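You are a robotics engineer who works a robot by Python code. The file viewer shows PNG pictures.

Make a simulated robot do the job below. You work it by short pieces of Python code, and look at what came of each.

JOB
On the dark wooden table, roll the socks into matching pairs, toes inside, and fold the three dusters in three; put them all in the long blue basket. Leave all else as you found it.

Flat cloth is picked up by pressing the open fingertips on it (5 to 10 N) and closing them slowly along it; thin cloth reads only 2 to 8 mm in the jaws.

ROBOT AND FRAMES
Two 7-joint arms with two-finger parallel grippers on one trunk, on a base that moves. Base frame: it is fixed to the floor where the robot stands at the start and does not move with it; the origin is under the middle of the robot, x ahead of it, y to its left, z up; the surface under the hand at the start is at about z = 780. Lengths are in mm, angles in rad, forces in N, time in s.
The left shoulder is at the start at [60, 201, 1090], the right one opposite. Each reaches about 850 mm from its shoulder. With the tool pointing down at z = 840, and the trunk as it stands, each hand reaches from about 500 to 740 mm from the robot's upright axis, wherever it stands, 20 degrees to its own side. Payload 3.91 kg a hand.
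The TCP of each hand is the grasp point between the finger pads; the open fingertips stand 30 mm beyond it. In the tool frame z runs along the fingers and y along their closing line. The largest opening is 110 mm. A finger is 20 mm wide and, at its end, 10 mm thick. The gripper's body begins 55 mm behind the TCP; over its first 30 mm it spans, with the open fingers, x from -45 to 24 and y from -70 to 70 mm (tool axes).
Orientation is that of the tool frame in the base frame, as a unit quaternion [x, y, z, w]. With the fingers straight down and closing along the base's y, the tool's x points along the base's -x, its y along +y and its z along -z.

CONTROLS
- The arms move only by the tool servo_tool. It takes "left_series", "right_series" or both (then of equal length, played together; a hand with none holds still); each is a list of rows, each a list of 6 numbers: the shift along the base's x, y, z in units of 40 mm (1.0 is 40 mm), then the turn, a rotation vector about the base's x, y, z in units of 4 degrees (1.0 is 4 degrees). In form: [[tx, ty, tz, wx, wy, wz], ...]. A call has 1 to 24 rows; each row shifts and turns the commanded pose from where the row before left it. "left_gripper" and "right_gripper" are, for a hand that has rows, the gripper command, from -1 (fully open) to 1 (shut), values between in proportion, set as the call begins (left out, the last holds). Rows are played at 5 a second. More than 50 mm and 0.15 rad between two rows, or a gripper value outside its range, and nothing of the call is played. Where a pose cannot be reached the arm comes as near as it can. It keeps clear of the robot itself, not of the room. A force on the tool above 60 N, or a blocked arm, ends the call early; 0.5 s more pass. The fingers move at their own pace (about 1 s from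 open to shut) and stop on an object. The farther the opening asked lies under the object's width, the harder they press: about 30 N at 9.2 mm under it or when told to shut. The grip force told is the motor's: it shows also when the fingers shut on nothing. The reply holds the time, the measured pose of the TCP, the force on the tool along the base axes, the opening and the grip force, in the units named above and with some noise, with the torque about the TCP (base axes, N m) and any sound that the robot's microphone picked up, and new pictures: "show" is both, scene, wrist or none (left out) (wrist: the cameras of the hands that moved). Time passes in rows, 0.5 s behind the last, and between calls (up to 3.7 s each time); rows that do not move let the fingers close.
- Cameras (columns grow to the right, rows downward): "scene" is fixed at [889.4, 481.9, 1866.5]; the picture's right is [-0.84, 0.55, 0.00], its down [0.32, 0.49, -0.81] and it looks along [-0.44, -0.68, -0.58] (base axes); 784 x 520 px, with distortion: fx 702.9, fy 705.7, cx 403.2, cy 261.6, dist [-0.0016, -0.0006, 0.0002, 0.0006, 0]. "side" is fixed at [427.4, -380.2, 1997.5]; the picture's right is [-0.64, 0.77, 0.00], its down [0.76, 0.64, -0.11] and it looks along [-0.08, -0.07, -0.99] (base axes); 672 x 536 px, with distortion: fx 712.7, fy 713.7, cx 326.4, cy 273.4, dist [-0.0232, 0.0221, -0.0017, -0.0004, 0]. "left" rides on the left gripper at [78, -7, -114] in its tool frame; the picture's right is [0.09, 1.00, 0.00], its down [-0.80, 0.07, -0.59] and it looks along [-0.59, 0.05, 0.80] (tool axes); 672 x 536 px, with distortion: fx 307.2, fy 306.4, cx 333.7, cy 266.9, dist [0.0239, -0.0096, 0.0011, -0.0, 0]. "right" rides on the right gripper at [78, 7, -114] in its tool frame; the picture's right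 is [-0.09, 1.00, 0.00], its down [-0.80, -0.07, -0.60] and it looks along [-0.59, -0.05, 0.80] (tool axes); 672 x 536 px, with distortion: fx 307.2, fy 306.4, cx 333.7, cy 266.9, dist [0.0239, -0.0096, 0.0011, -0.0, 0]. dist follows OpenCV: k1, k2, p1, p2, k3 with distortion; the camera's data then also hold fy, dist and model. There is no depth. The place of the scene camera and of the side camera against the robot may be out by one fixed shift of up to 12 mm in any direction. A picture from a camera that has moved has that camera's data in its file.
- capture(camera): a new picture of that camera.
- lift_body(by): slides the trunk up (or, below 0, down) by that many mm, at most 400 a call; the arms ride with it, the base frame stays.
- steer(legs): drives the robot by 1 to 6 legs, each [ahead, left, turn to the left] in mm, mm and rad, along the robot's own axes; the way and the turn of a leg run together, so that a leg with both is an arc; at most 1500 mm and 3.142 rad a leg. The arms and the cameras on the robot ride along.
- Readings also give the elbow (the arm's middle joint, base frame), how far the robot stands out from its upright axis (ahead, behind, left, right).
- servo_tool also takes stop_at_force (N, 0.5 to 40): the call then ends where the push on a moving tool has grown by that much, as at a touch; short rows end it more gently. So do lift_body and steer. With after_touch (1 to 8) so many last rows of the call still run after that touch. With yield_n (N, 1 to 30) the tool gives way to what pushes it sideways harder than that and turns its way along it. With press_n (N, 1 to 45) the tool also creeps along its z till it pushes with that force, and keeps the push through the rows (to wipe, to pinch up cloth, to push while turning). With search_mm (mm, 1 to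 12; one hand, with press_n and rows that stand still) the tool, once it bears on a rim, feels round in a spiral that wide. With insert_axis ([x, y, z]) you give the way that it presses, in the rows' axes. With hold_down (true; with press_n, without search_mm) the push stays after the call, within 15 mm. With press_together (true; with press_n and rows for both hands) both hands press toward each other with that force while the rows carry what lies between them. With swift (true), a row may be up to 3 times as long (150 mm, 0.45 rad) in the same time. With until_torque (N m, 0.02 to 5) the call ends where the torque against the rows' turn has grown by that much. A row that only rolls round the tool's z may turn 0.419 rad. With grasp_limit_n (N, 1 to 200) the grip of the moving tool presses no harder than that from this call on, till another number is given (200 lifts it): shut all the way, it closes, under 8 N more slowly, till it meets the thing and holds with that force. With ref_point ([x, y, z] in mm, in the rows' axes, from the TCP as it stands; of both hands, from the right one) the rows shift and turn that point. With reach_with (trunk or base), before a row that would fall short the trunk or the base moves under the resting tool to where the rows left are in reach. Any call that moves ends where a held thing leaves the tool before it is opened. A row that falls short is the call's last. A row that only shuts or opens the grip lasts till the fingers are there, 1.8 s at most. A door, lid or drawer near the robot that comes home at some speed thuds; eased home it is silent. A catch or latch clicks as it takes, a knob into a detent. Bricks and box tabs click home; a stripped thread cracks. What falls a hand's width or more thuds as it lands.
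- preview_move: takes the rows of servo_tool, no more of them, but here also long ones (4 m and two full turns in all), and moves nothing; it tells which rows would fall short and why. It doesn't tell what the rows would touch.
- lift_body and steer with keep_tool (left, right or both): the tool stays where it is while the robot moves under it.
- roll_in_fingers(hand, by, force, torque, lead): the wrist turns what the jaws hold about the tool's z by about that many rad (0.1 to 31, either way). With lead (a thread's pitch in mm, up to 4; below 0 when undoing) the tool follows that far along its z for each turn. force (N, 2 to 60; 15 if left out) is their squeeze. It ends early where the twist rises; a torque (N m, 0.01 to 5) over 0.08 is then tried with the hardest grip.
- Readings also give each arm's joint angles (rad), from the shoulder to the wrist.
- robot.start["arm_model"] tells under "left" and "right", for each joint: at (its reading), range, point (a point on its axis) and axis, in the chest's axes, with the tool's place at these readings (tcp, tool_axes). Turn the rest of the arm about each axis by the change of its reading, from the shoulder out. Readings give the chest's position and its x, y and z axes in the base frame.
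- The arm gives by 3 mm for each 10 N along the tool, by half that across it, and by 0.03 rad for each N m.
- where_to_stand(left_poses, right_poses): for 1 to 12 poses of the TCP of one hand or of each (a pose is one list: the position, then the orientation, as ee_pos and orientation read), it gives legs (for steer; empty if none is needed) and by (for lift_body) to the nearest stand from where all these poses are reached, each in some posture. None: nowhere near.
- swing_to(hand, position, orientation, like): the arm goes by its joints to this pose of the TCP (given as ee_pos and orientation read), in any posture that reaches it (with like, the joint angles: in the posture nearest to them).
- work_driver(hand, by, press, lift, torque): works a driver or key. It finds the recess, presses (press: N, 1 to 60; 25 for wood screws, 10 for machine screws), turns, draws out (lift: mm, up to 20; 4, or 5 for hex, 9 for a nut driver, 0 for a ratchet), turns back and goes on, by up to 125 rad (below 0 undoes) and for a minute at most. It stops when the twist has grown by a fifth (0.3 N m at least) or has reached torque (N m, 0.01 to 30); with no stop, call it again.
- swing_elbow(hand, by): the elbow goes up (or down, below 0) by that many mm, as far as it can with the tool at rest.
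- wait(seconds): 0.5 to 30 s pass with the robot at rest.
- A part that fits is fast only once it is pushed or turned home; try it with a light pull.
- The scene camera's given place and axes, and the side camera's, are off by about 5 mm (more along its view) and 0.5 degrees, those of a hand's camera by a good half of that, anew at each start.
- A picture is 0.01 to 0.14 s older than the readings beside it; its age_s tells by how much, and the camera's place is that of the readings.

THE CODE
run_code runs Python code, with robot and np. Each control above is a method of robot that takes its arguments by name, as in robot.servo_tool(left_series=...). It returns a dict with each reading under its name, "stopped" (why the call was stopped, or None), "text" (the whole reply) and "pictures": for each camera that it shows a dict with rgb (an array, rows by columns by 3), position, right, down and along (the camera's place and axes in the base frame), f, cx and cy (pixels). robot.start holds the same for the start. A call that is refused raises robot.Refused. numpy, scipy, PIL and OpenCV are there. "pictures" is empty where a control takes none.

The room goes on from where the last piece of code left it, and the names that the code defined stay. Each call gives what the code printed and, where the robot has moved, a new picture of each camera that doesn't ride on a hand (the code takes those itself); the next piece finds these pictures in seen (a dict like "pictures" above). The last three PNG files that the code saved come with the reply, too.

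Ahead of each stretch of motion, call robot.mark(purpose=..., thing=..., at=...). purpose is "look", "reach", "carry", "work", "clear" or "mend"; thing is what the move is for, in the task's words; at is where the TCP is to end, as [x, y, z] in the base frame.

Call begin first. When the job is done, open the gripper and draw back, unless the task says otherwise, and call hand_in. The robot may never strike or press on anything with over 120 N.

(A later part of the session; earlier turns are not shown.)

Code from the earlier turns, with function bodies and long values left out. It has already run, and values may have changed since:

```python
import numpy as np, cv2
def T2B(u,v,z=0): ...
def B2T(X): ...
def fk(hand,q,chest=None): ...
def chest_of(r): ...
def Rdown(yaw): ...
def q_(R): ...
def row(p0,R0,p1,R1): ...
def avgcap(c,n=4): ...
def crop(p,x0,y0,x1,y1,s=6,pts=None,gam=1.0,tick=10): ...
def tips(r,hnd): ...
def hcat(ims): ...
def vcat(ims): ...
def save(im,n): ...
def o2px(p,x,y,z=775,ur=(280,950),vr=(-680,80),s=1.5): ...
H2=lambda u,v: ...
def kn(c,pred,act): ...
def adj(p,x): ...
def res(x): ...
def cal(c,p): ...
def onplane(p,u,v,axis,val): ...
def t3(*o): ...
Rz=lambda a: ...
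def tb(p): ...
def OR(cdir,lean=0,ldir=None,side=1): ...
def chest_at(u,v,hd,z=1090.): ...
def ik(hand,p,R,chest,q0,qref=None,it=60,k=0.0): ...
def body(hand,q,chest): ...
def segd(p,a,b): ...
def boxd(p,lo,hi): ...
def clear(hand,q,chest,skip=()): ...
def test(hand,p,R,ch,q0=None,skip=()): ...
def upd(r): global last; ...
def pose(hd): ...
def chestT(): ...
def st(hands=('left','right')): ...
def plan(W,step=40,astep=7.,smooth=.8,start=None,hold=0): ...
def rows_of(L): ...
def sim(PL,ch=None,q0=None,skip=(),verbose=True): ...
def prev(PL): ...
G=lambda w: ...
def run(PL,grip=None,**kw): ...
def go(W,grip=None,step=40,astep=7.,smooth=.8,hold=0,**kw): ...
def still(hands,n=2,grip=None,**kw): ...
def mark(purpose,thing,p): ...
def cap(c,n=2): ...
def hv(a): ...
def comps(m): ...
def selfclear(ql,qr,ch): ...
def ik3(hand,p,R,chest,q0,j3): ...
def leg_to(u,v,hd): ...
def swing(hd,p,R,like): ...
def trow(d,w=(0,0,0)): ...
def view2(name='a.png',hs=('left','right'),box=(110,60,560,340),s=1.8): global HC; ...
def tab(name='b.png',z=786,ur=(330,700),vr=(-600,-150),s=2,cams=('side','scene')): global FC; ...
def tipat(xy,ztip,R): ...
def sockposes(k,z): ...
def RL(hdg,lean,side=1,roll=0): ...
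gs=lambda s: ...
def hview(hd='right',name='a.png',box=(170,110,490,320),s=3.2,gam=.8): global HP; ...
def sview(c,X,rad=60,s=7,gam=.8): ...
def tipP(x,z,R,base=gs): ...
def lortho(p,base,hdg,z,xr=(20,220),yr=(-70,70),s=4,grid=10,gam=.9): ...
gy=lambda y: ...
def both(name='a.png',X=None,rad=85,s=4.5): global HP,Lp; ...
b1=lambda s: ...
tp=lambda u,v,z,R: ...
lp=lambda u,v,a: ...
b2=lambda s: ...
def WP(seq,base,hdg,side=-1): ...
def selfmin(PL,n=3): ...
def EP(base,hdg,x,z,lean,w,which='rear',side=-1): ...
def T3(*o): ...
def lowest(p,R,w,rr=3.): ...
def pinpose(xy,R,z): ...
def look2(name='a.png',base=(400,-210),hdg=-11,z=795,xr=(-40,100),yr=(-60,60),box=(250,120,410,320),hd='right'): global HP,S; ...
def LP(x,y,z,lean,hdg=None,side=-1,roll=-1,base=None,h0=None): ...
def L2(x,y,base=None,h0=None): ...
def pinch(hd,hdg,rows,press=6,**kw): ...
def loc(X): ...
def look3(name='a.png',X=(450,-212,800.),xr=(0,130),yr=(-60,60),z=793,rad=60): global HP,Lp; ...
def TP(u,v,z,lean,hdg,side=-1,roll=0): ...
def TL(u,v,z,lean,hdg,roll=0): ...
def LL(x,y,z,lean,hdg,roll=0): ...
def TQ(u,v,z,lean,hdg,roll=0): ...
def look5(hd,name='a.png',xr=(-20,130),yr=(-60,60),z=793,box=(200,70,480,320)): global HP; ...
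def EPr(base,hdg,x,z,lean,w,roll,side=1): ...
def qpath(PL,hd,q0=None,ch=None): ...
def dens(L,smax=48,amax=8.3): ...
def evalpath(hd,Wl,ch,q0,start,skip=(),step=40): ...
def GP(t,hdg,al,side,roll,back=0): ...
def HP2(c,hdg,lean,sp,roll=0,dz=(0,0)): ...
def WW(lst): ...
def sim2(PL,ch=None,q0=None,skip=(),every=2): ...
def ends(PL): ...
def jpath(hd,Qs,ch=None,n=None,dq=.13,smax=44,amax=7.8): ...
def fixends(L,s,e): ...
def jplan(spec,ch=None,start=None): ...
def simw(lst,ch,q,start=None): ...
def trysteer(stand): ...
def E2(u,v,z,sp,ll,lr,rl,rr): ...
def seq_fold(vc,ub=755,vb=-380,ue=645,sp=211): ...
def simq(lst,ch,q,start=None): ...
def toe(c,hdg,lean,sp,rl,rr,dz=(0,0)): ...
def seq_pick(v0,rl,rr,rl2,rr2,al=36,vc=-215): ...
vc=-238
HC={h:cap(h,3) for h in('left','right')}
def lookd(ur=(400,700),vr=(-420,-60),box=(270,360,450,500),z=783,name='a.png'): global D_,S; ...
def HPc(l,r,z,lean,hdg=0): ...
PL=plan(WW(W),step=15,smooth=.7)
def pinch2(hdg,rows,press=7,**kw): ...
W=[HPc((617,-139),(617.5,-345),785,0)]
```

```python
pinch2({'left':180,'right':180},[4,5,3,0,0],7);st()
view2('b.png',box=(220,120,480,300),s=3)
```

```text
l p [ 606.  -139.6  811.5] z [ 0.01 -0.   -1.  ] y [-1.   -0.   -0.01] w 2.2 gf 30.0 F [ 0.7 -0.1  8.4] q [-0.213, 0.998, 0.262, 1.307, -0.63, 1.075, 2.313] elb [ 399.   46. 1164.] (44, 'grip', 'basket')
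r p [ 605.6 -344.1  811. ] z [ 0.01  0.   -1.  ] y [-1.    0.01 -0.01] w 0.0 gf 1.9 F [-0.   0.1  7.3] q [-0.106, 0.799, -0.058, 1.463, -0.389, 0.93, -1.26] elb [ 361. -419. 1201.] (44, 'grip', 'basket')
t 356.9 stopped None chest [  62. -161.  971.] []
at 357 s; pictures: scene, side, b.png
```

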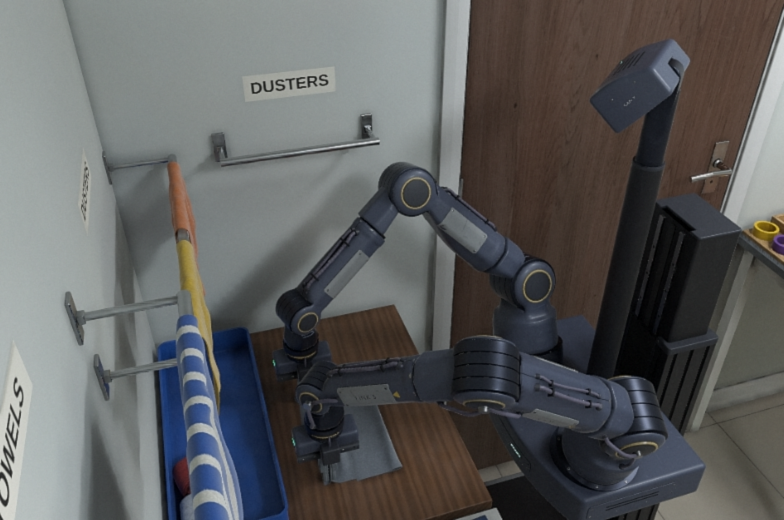

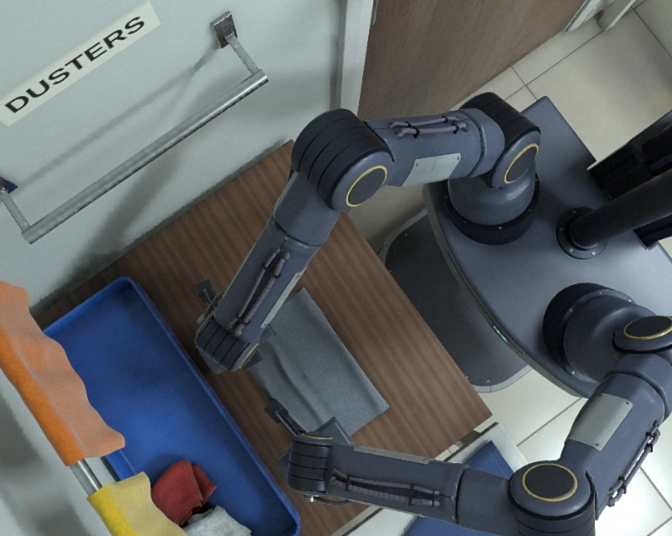

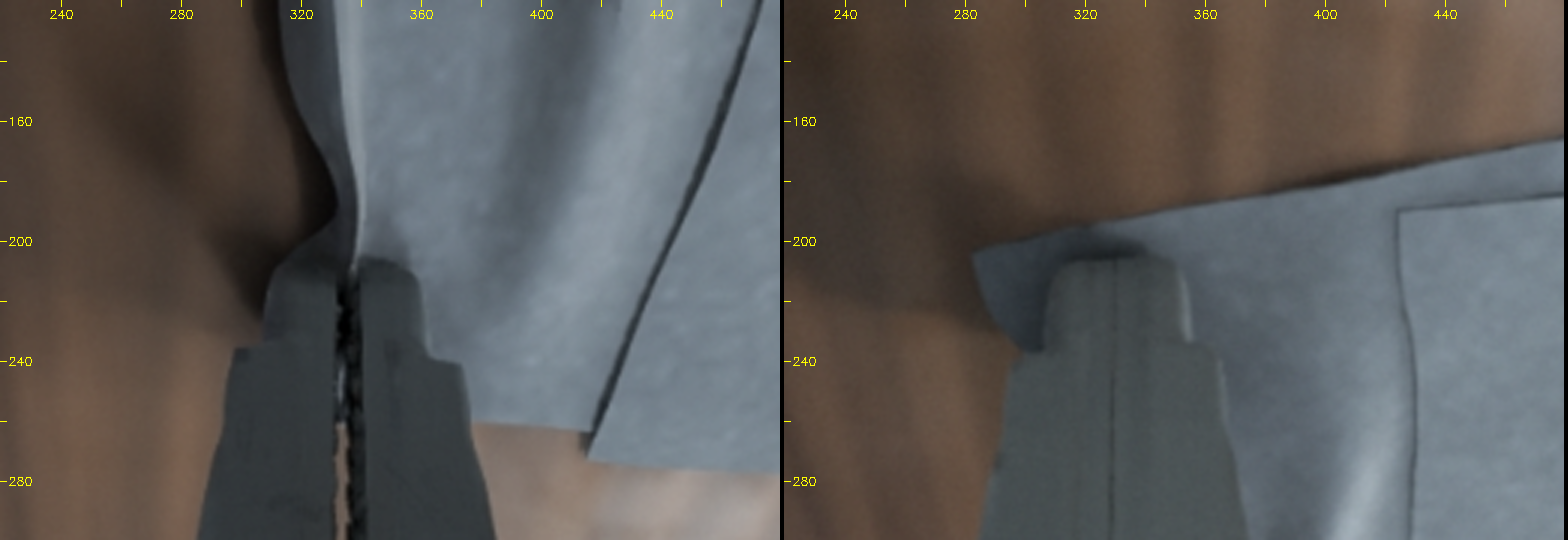

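```python
HC={h:cap(h,3) for h in('left','right')}
save(hcat([crop(HC['left'],180,0,560,300,2.3,gam=.8,tick=20),crop(HC['right'],220,140,560,330,2.6,gam=.8,tick=20)]),'b.png')
for hd,pp in(('right',[(283,204),(290,225),(424,190),(429,300)]),):
    print(hd,[onplane(HC[hd],u,v,2,782)[:2].tolist() for u,v in pp])
lookd()
```

```text
right [[628.9, -358.5], [627.5, -346.4], [559.5, -359.6], [550.6, -286.6]]
at 357 s; pictures: b.png, a.png
```

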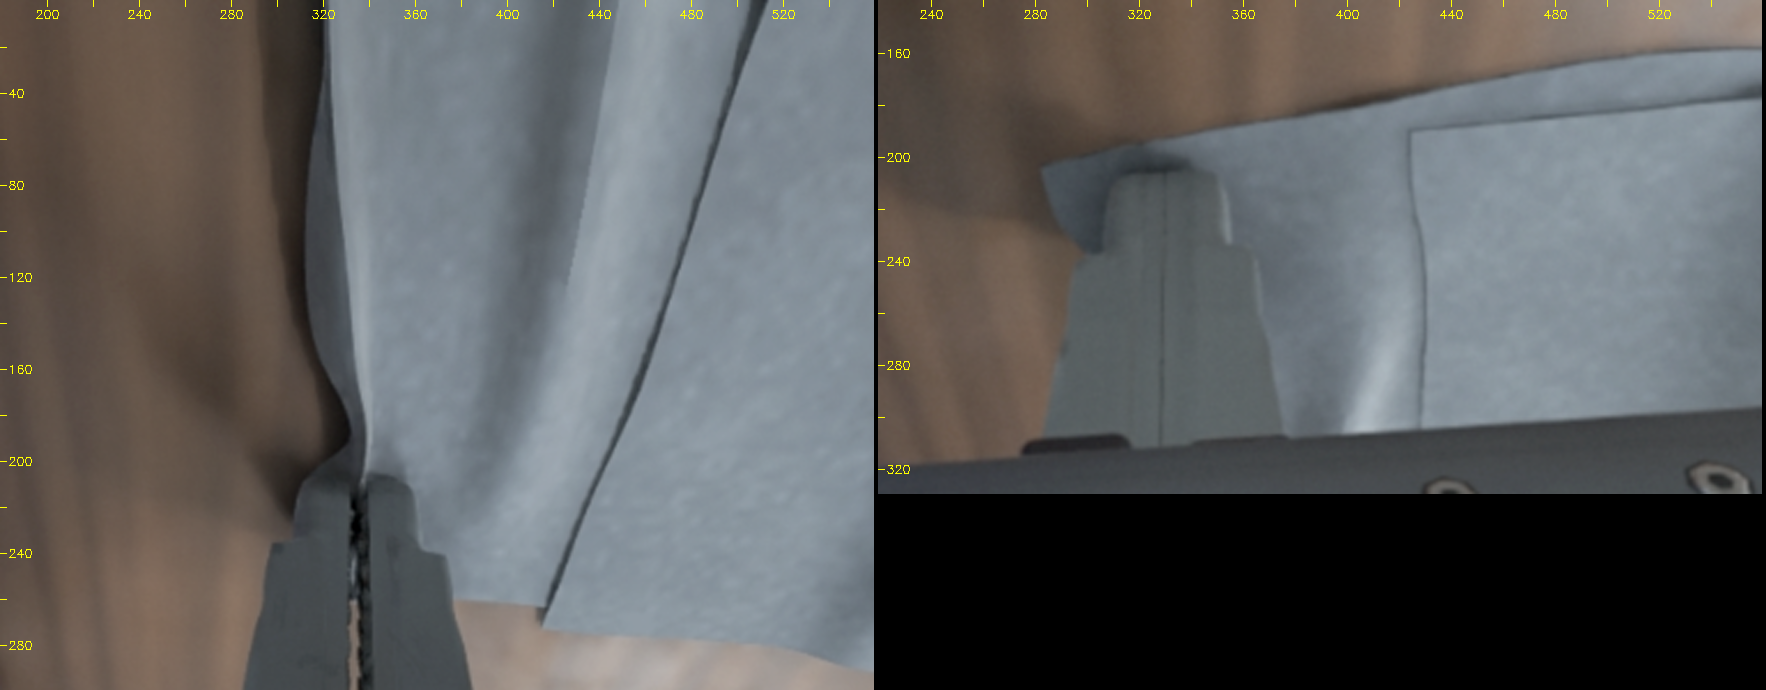

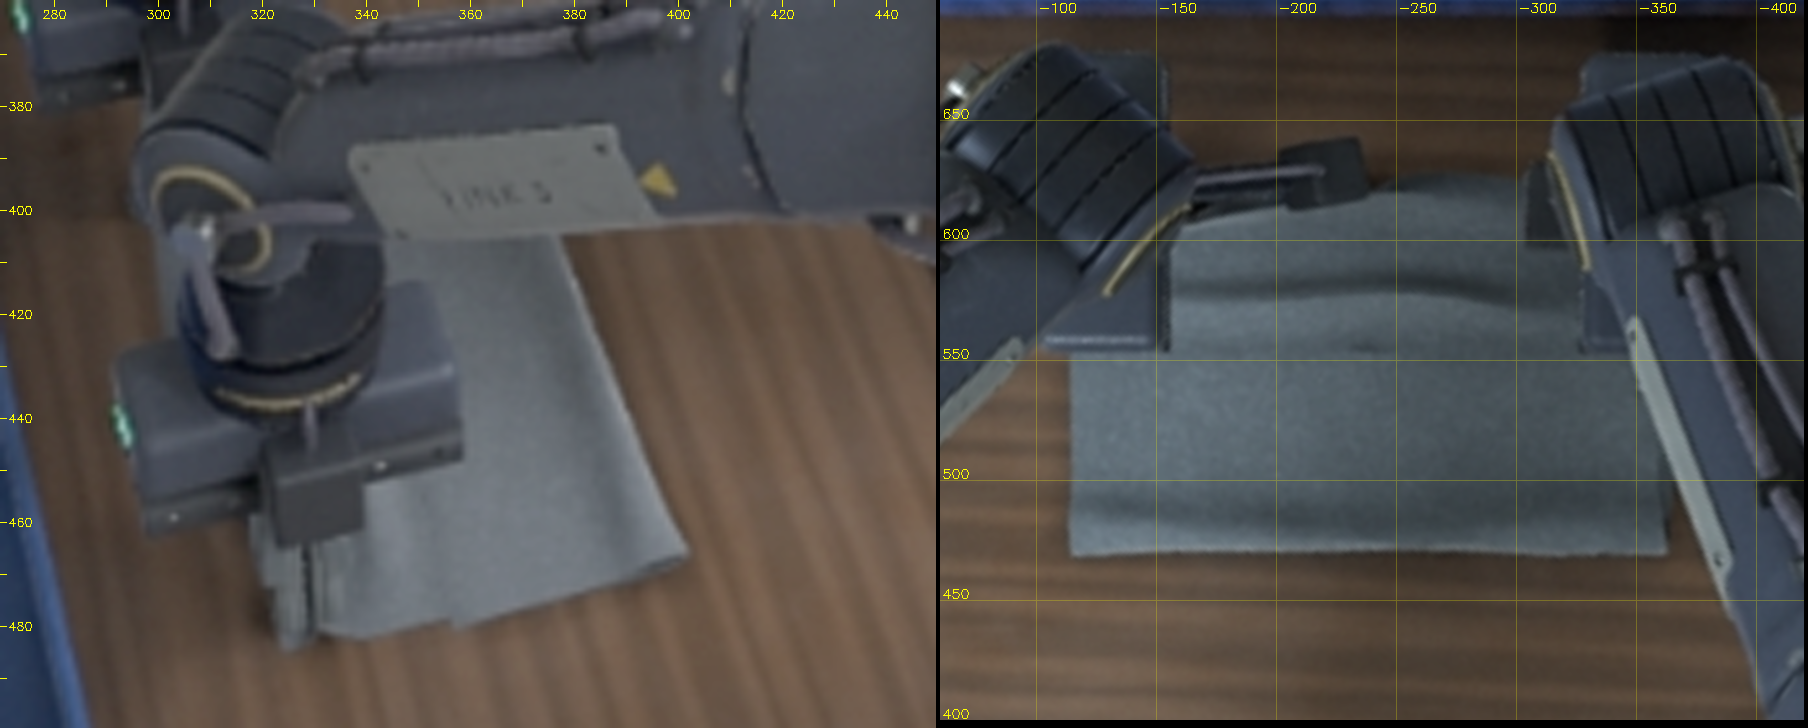

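```python
T=TP(603,-341,785,0,0,-1)
mark('mend','grey duster',T[0])
go({'right':[TP(605,-343,791,0,0,-1)]},step=10,smooth=0)
still(['right'],1,{'right':42})
go({'right':[T]},step=10,smooth=0)
still(['right'],4,press_n=7);st(['right'])
hview('right','a.png',box=(220,140,480,320),s=3)
pinch2({'right':180},[1,3,4,4,3,0,0,0],7,grasp_limit_n=7);st()
hview('right','b.png',box=(220,140,480,320),s=3)
```

```text
r p [ 603.  -340.7  811. ] z [ 0.  0. -1.] y [-1.    0.01 -0.  ] w 41.7 gf 0.0 F [-0.6  1.2  8.7] q [-0.11, 0.801, -0.054, 1.466, -0.387, 0.935, -1.255] elb [ 361. -418. 1201.] (45, 'grip', 'basket')
t 360.5 stopped None chest [  62. -161.  971.] []
l p [ 605.8 -139.6  811.5] z [ 0.01 -0.   -1.  ] y [-1.   -0.   -0.01] w 2.2 gf 30.1 F [0.7 0.4 7.6] q [-0.213, 0.997, 0.26, 1.309, -0.63, 1.073, 2.314] elb [ 398.   46. 1164.] (44, 'grip', 'basket')
r p [ 588.6 -340.9  811.1] z [ 0.01  0.   -1.  ] y [-1.    0.01 -0.01] w 17.5 gf 0.7 F [-0.3  0.1  6.1] q [-0.119, 0.766, -0.059, 1.536, -0.398, 0.899, -1.236] elb [ 352. -420. 1209.] (46, 'elbow', 'grail')
t 362.6 stopped None chest [  62. -161.  971.] []
at 363 s; pictures: scene, side, a.png, b.png
```

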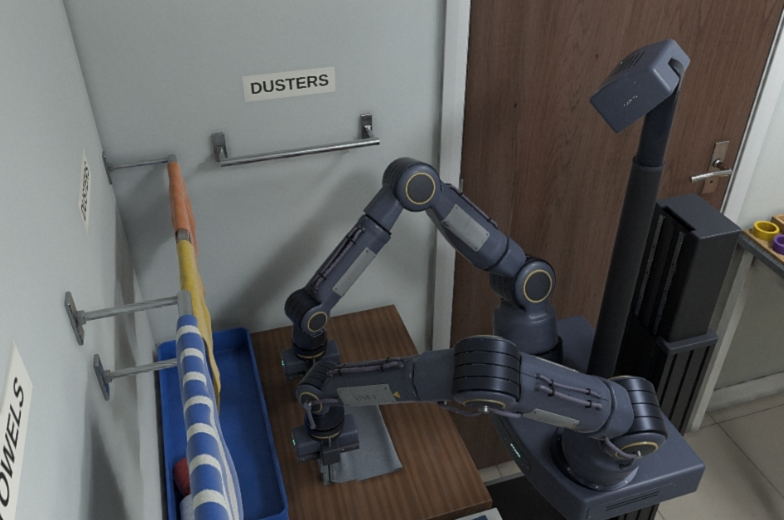

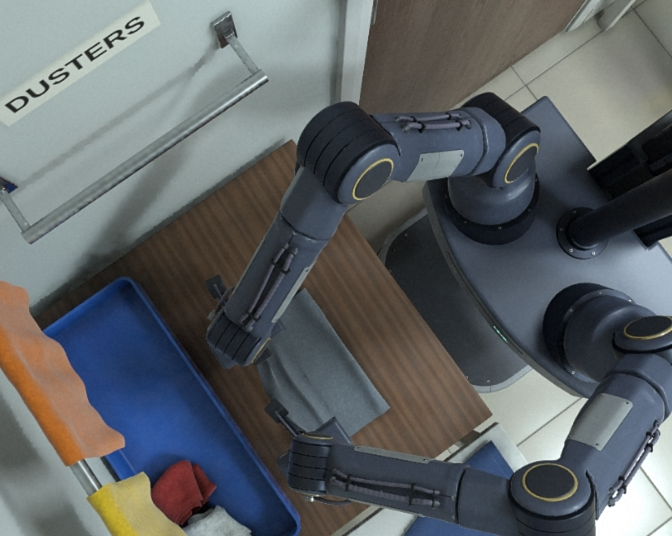

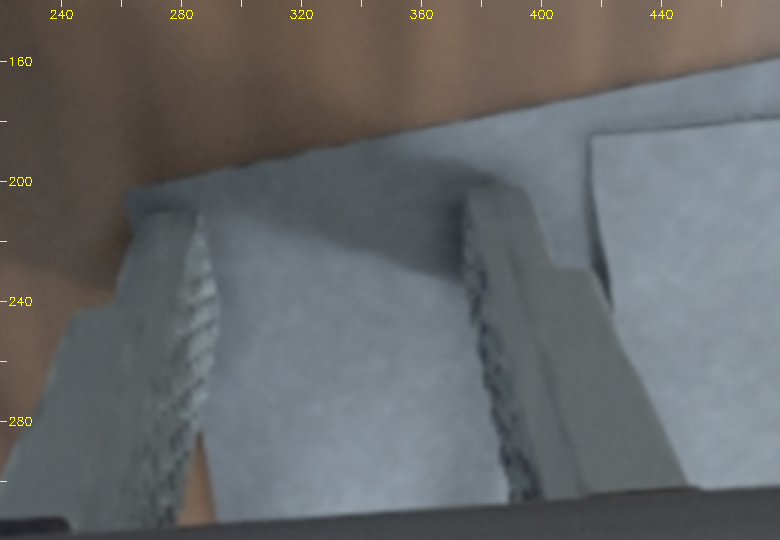

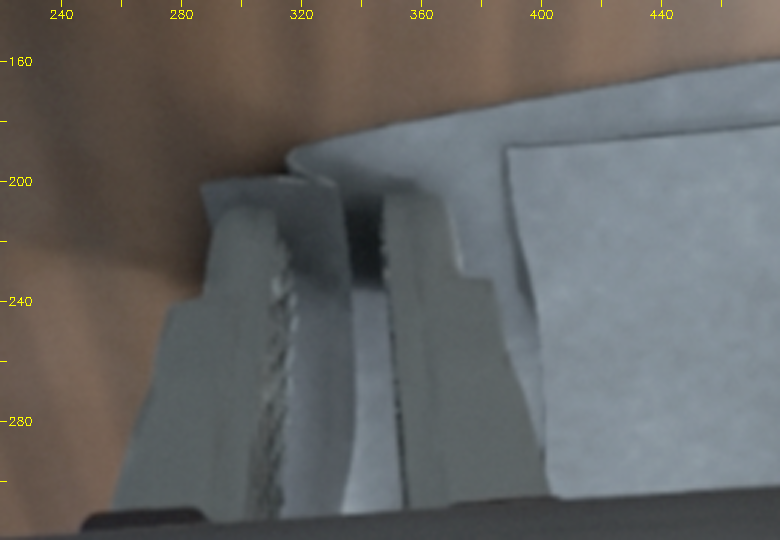

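```python
mark('work','grey duster',pose('right')[0])
still(['right'],1,{'right':0},grasp_limit_n=200);st()
view2('b.png',box=(220,120,480,300),s=3)
```

```text
l p [ 605.8 -139.6  811.5] z [ 0.01 -0.   -1.  ] y [-1.   -0.   -0.01] w 2.2 gf 30.2 F [ 1. -0.  7.] q [-0.213, 0.997, 0.26, 1.309, -0.63, 1.073, 2.314] elb [ 398.   47. 1164.] (44, 'grip', 'basket')
r p [ 588.9 -340.7  811.1] z [ 0.01  0.   -1.  ] y [-1.    0.   -0.01] w 2.4 gf 29.9 F [-1.3 -0.   8.7] q [-0.119, 0.766, -0.059, 1.536, -0.398, 0.899, -1.236] elb [ 353. -420. 1209.] (46, 'elbow', 'grail')
t 363.4 stopped None chest [  62. -161.  971.] []
at 363 s; pictures: scene, side, b.png
```

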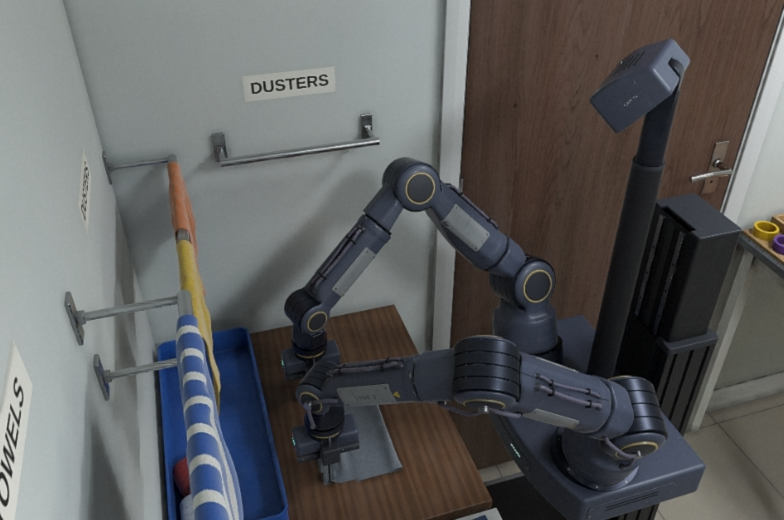

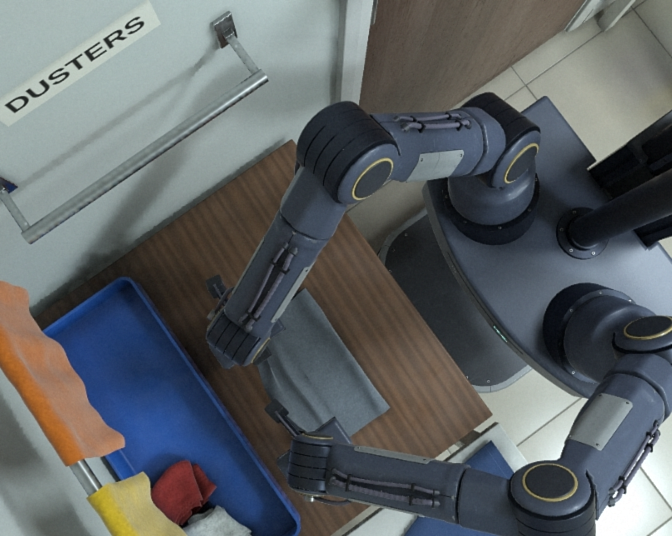

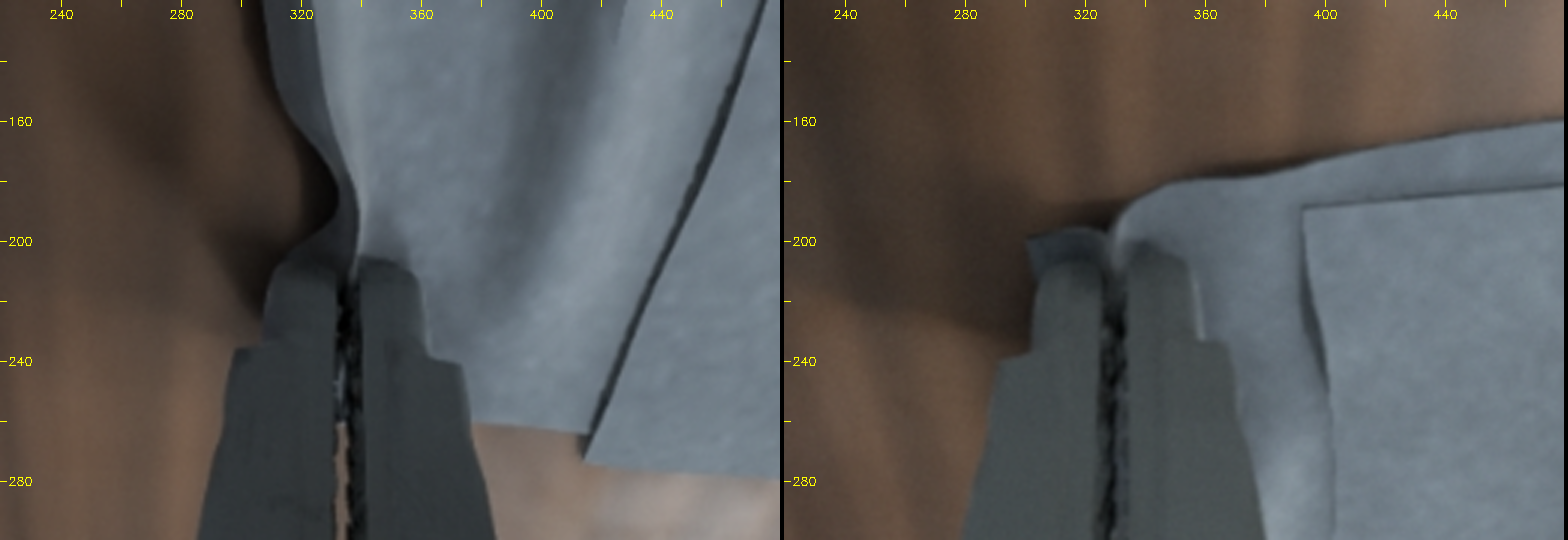

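```python
def arc2(c,rl,rr,vl,vr,ths,leans,z0=785):
    o=[]
    for th,ln in zip(ths,leans):
        t=np.radians(th);o.append({hd:TP(c+r*np.cos(t),v,z0+r*np.sin(t)+ (5*th/180),ln,0,-1) for hd,r,v in(('left',rl,vl),('right',rr,vr))})
    return o
W=arc2(558,47,31,-139.6,-340.7,[25,55,90,125,150,170],[0,2,6,12,18,22])
PL=plan(WW(W),step=10,smooth=.6);sim2(PL)
mark('work','grey duster',PL['right'][-1][0])
run(PL);st();lookd();view2('b.png',box=(170,60,500,320),s=2.3)
```

```text
l 17 rows err 0 mg 0.02 clr (42, 'grip', 'basket', 0) dqmax 0.11 q [-0.6   0.7  -0.07  1.99 -1.03  0.53  2.98] elb [ 300.   15. 1257.]
  r 17 rows err 0 mg 0.55 clr (44, 'elbow', 'grail', 4) dqmax 0.08 q [-0.42  0.52 -0.37  2.11 -0.79  0.27 -0.78] elb [ 273. -399. 1271.]
  self (53, 'cam', 'wrist', 8)
l p [ 500.1 -139.5  822.5] z [ 0.37 -0.   -0.93] y [-0.93 -0.   -0.37] w 2.0 gf 29.8 F [-0.1 -0.   0.3] q [-0.583, 0.696, -0.049, 1.993, -1.044, 0.529, 2.993] elb [ 301.   17. 1256.] (74, 'grip', 'table')
r p [ 515.1 -340.8  820.5] z [ 0.37  0.   -0.93] y [-0.93 -0.   -0.37] w 2.4 gf 29.8 F [-0.   0.1 -0.2] q [-0.419, 0.517, -0.372, 2.112, -0.794, 0.267, -0.773] elb [ 273. -399. 1270.] (73, 'grip', 'table')
t 367.2 stopped None chest [  62. -161.  971.] []
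at 367 s; pictures: scene, side, a.png, b.png
```

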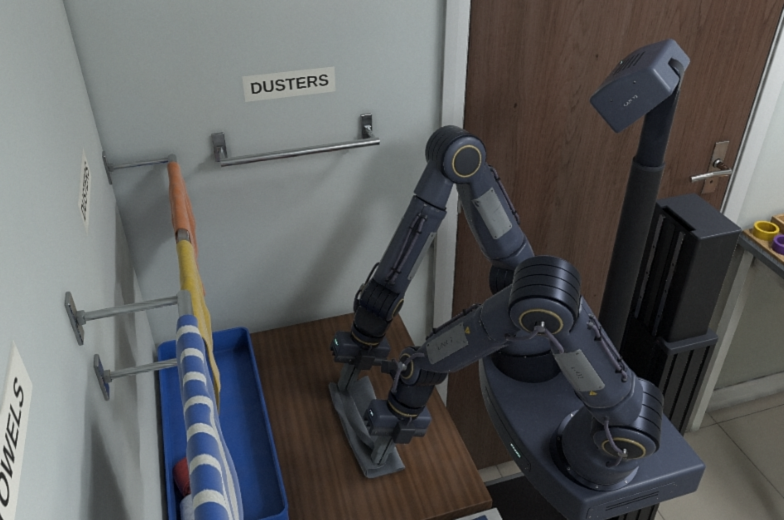

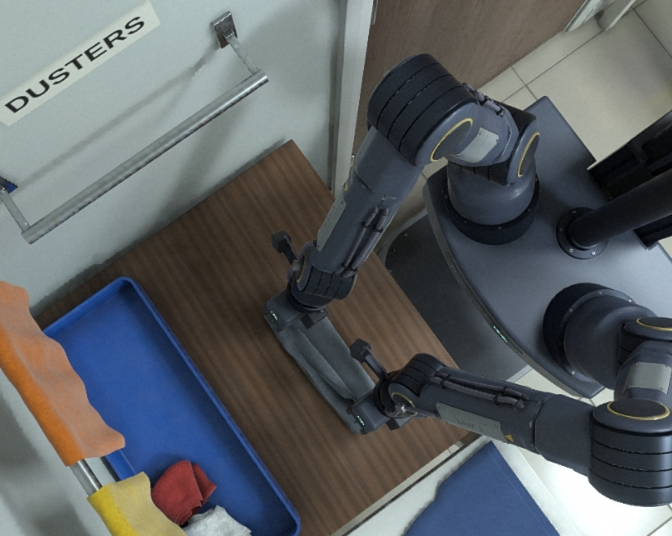

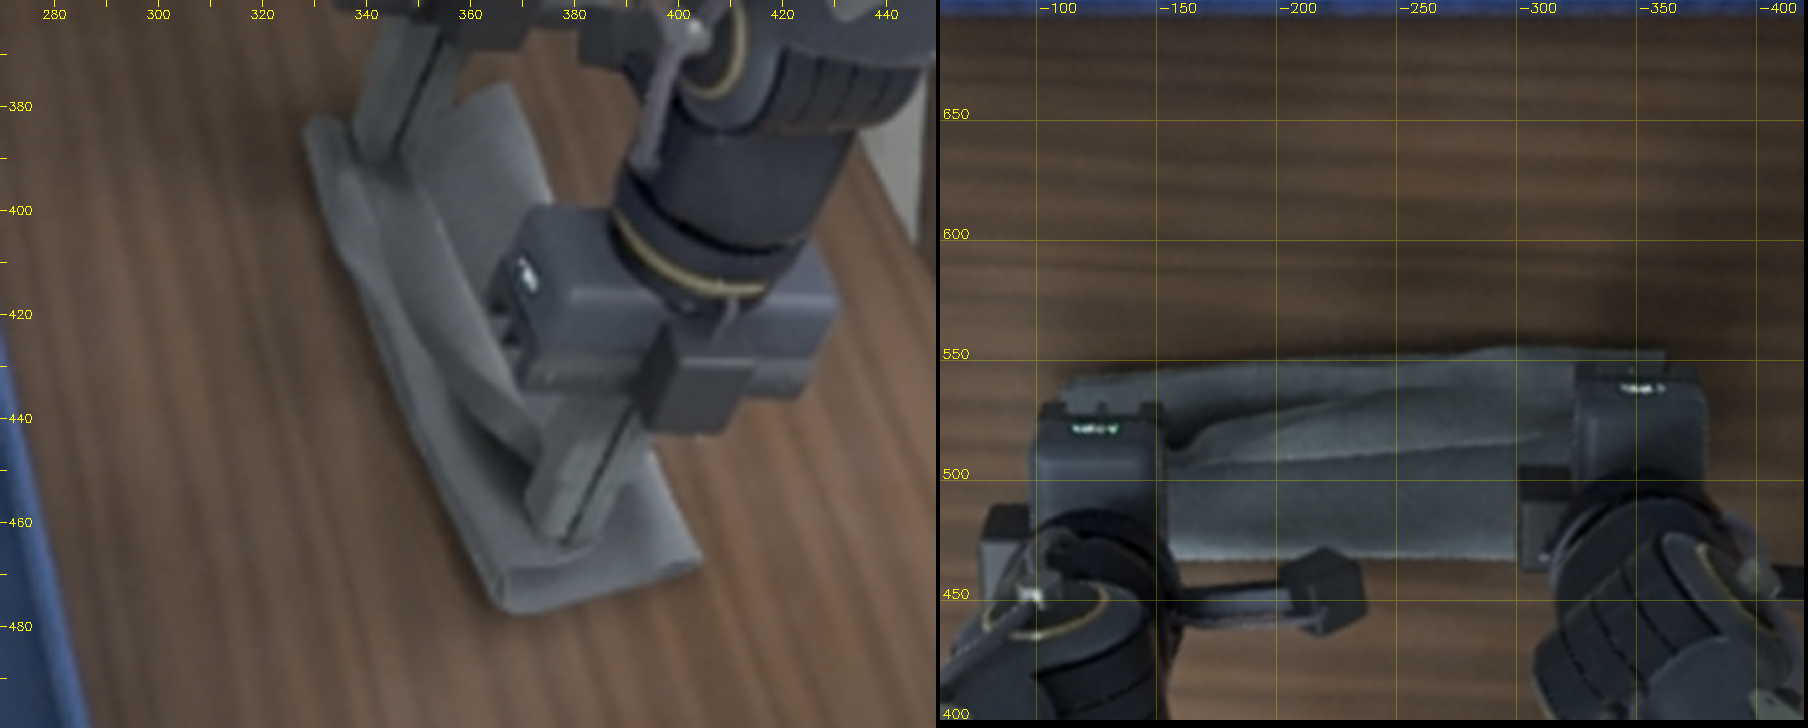

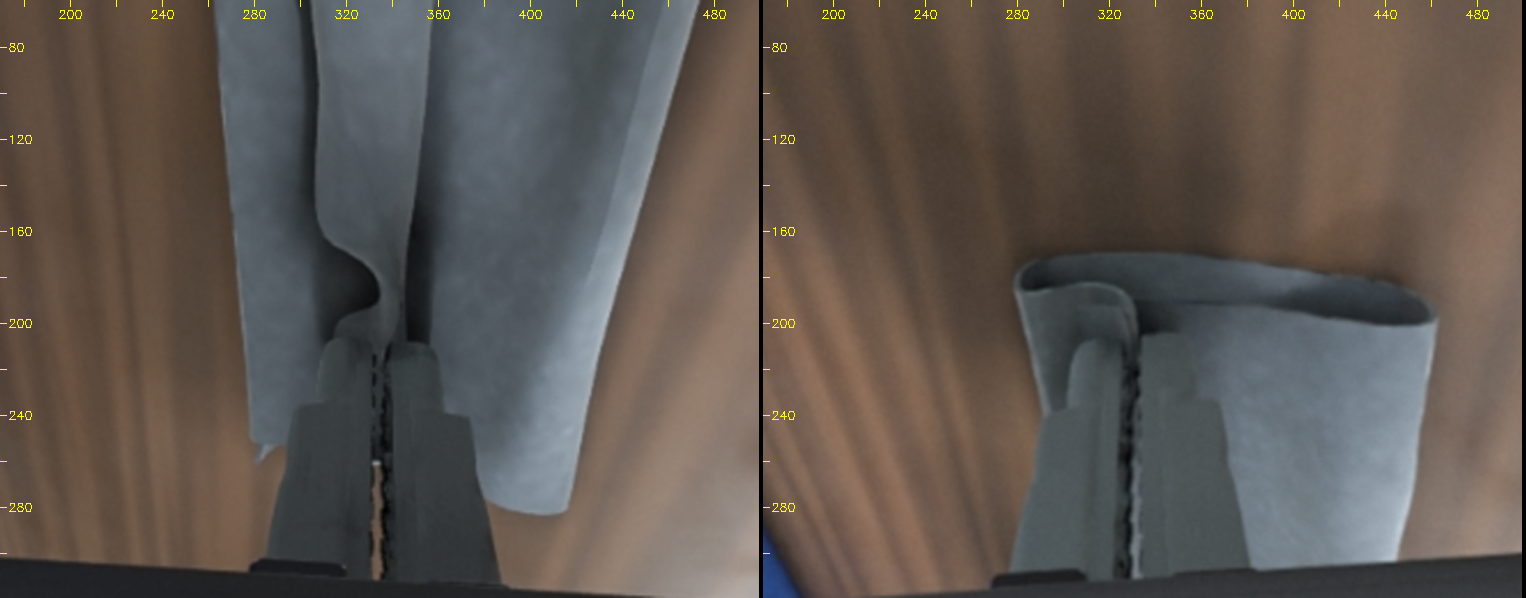

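```python
mark('work','grey duster',pose('right')[0])
go(WW([HPc((519,-139.6),(527,-340.7),799,18)]),step=8,smooth=0)
W=[HPc((508,-139.6),(514,-340.7),808,14),HPc((480,-135),(484,-345),822,5)]
PL=plan(WW(W),step=12,smooth=.5);sim2(PL)
mark('clear','grey duster',PL['right'][-1][0])
still(['left','right'],1,{'left':24,'right':24})
run(PL);st();lookd();view2('b.png',box=(130,40,530,340),s=1.9)
```

```text
l 5 rows err 0 mg 0.18 clr (83, 'grip', 'table', 0) dqmax 0.07 q [-0.37  0.66  0.2   1.85 -0.64  0.86  2.57] elb [ 314.   64. 1248.]
  r 5 rows err 0 mg 0.6 clr (80, 'elbow', 'grail', 2) dqmax 0.09 q [-0.21  0.43 -0.09  1.99 -0.48  0.74 -1.1 ] elb [ 257. -440. 1270.]
  self (54, 'cam', 'wrist', 0)
l p [ 477.7 -135.7  852.4] z [ 0.09  0.   -1.  ] y [-1.   -0.   -0.09] w 24.1 gf 0.0 F [ 0.   0.  -0.1] q [-0.375, 0.649, 0.194, 1.859, -0.634, 0.853, 2.566] elb [ 311.   63. 1250.] (122, 'grip', 'table')
r p [ 480.6 -344.7  852.5] z [ 0.09 -0.   -1.  ] y [-1.   -0.   -0.09] w 24.3 gf 0.0 F [ 0.2  0.1 -0.3] q [-0.223, 0.421, -0.101, 2.0, -0.489, 0.738, -1.091] elb [ 255. -439. 1271.] (82, 'elbow', 'grail')
t 370.5 stopped None chest [  62. -161.  971.] []
at 370 s; pictures: scene, side, a.png, b.png
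```

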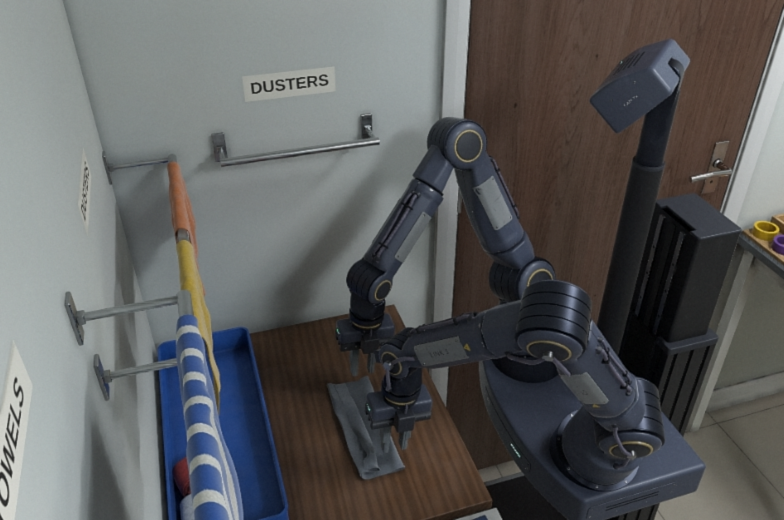

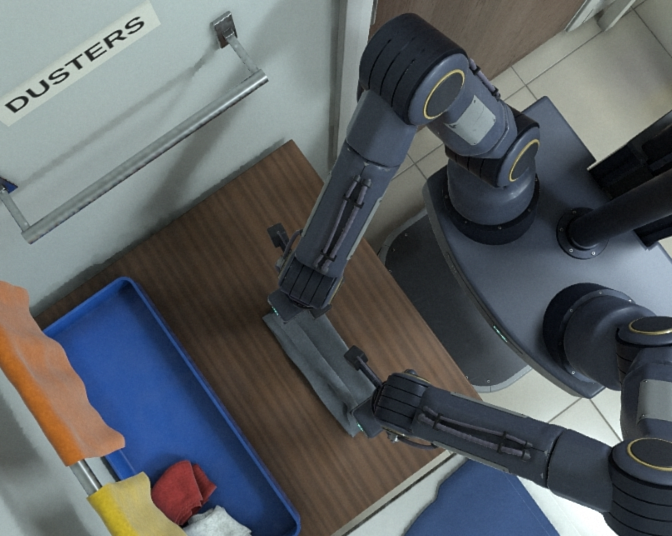

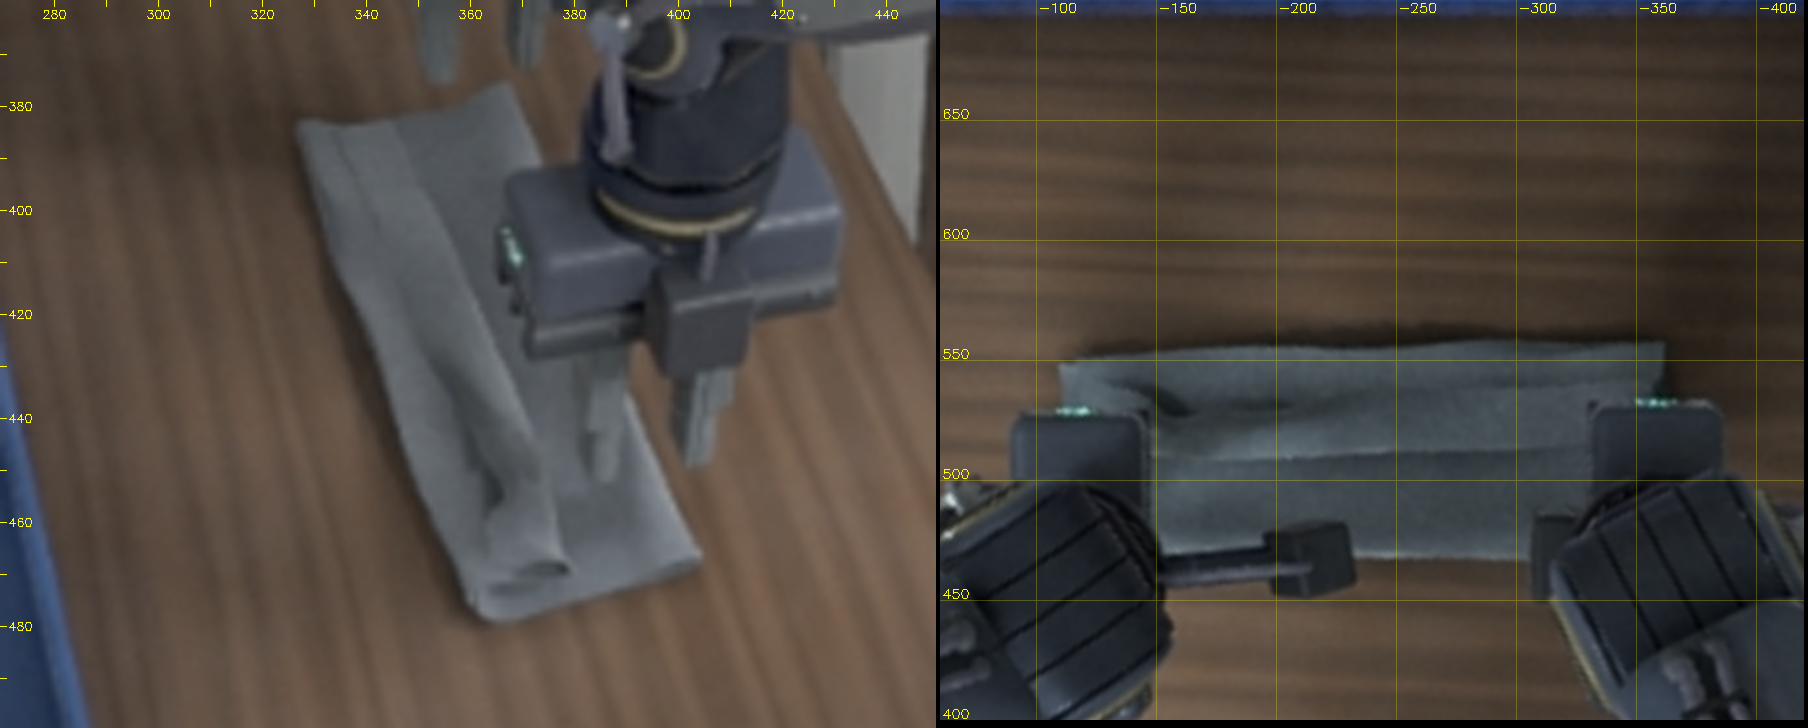

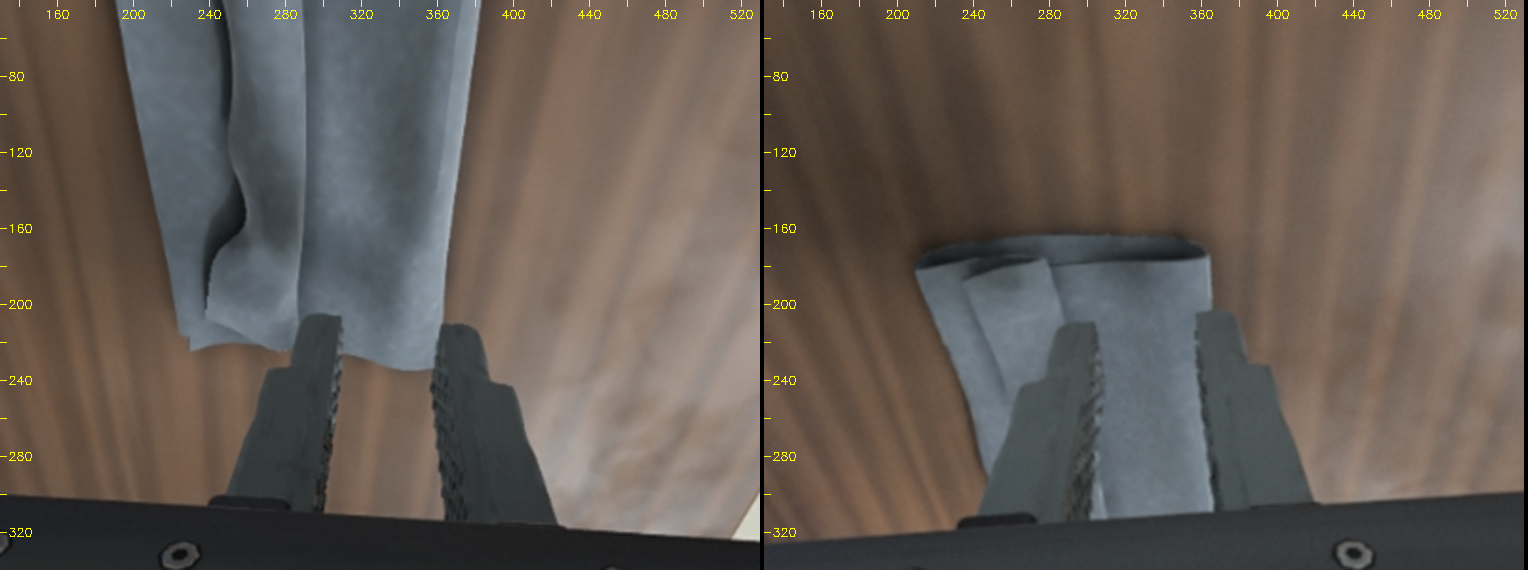

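```python
HC={h:cap(h,5) for h in('left','right')};S=cap('scene',6);D_=cap('side',6)
save(hcat([crop(HC['left'],205,130,375,250,5,gam=.8,tick=10),crop(HC['right'],200,145,380,265,5,gam=.8,tick=10)]),'a.png')
save(hcat([crop(S,345,430,415,490,12,gam=.7,tick=10),crop(S,320,365,390,425,12,gam=.7,tick=10)]),'b.png')
```

```text
at 370 s; pictures: a.png, b.png
```

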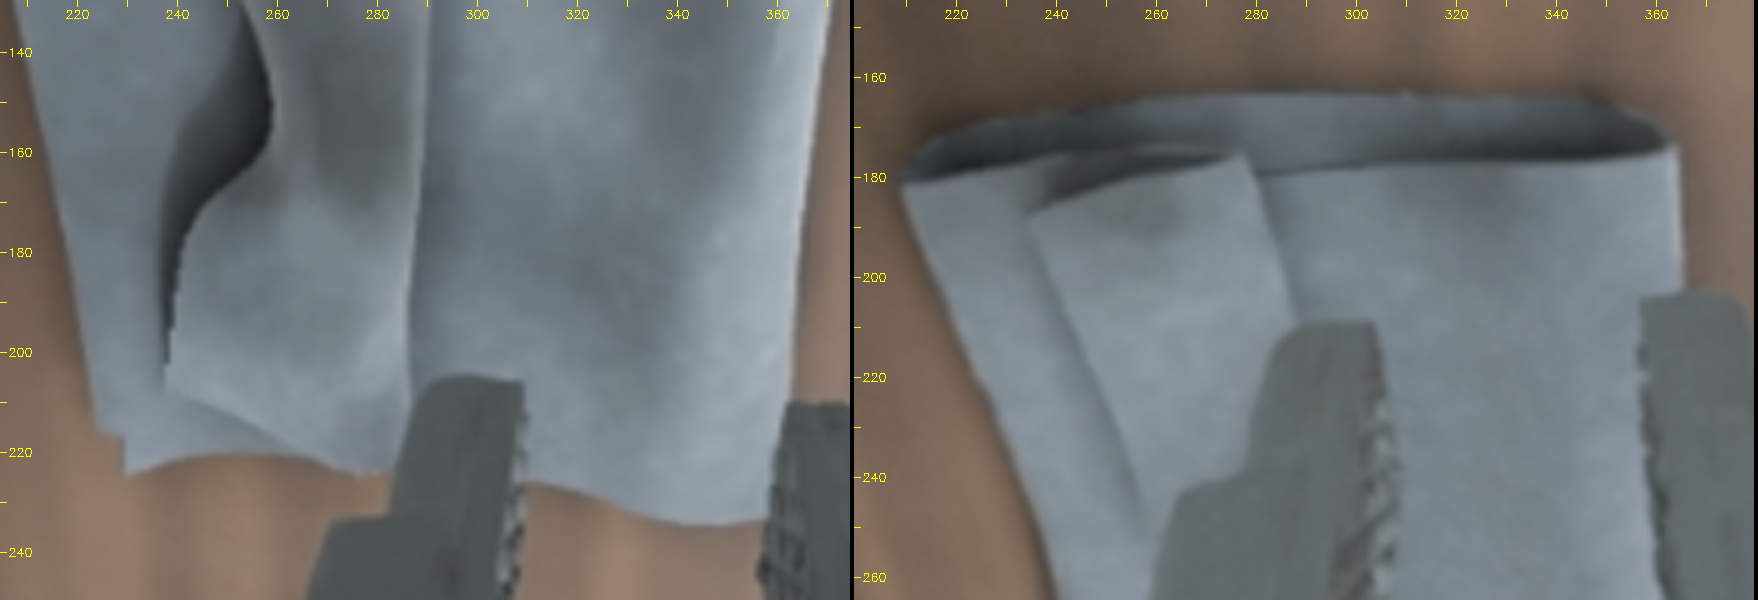

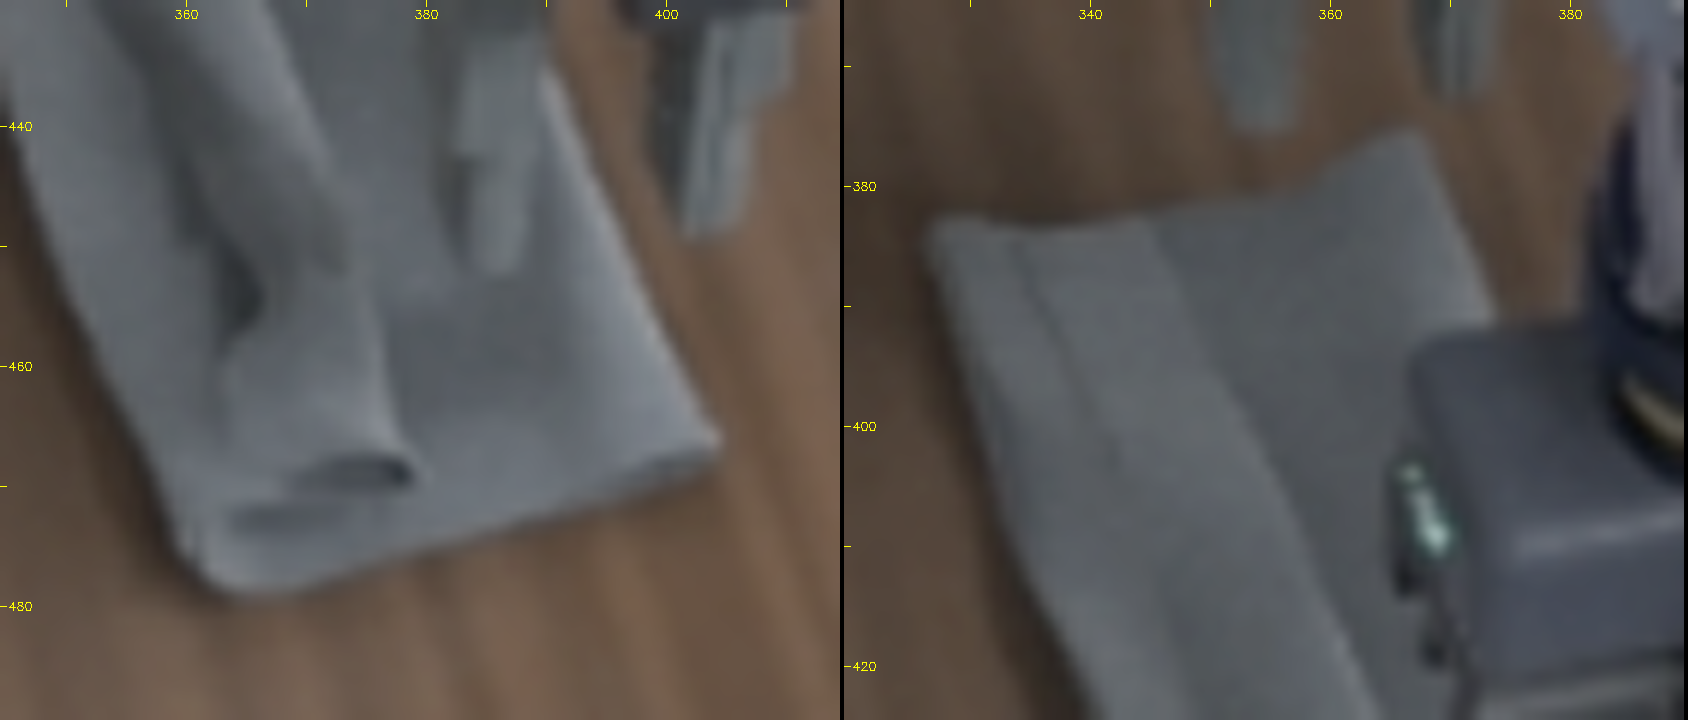

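```python
L_,R_=HC['left'],HC['right']
print('R hook corner',T3((R_,234,188),(S,333.5,385)))
print('R hook fold',T3((R_,278,176),(S,345.5,383)))
print('R crease2 top',T3((R_,209,181),(S,326.5,384)))
print('R crease1',T3((R_,364,174),(S,367,375.5)))
print('L hook corner',T3((L_,238,208),(S,364,469)))
print('L hook notch',T3((L_,259,154),(S,366.5,454.5)))
print('L hook fold',T3((L_,286,222),(S,379,469.5)))
print('L crease1',T3((L_,361,233),(S,404.5,466)))
save(crop(D_,255,290,400,445,7,gam=.7),'a.png')
```

```text
R hook corner (array([ 543.5, -355.2,  792.2]), [1.4, 1.4])
R hook fold (array([ 516.7, -359.1,  786. ]), [1.4, 1.4])
R crease2 top (array([ 556.9, -361. ,  793.8]), [1.2, 1.2])
R crease1 (array([ 466.6, -360.1,  791.8]), [0.5, 0.5])
L hook corner (array([ 540.4, -124.4,  795.8]), [0.5, 0.5])
L hook notch (array([ 526.1, -158. ,  792.2]), [0.5, 0.5])
L hook fold (array([ 512.2, -117.1,  792.2]), [0.8, 0.8])
L crease1 (array([ 463.1, -113.4,  788.1]), [1.0, 1.0])
at 370 s; pictures: a.png
```

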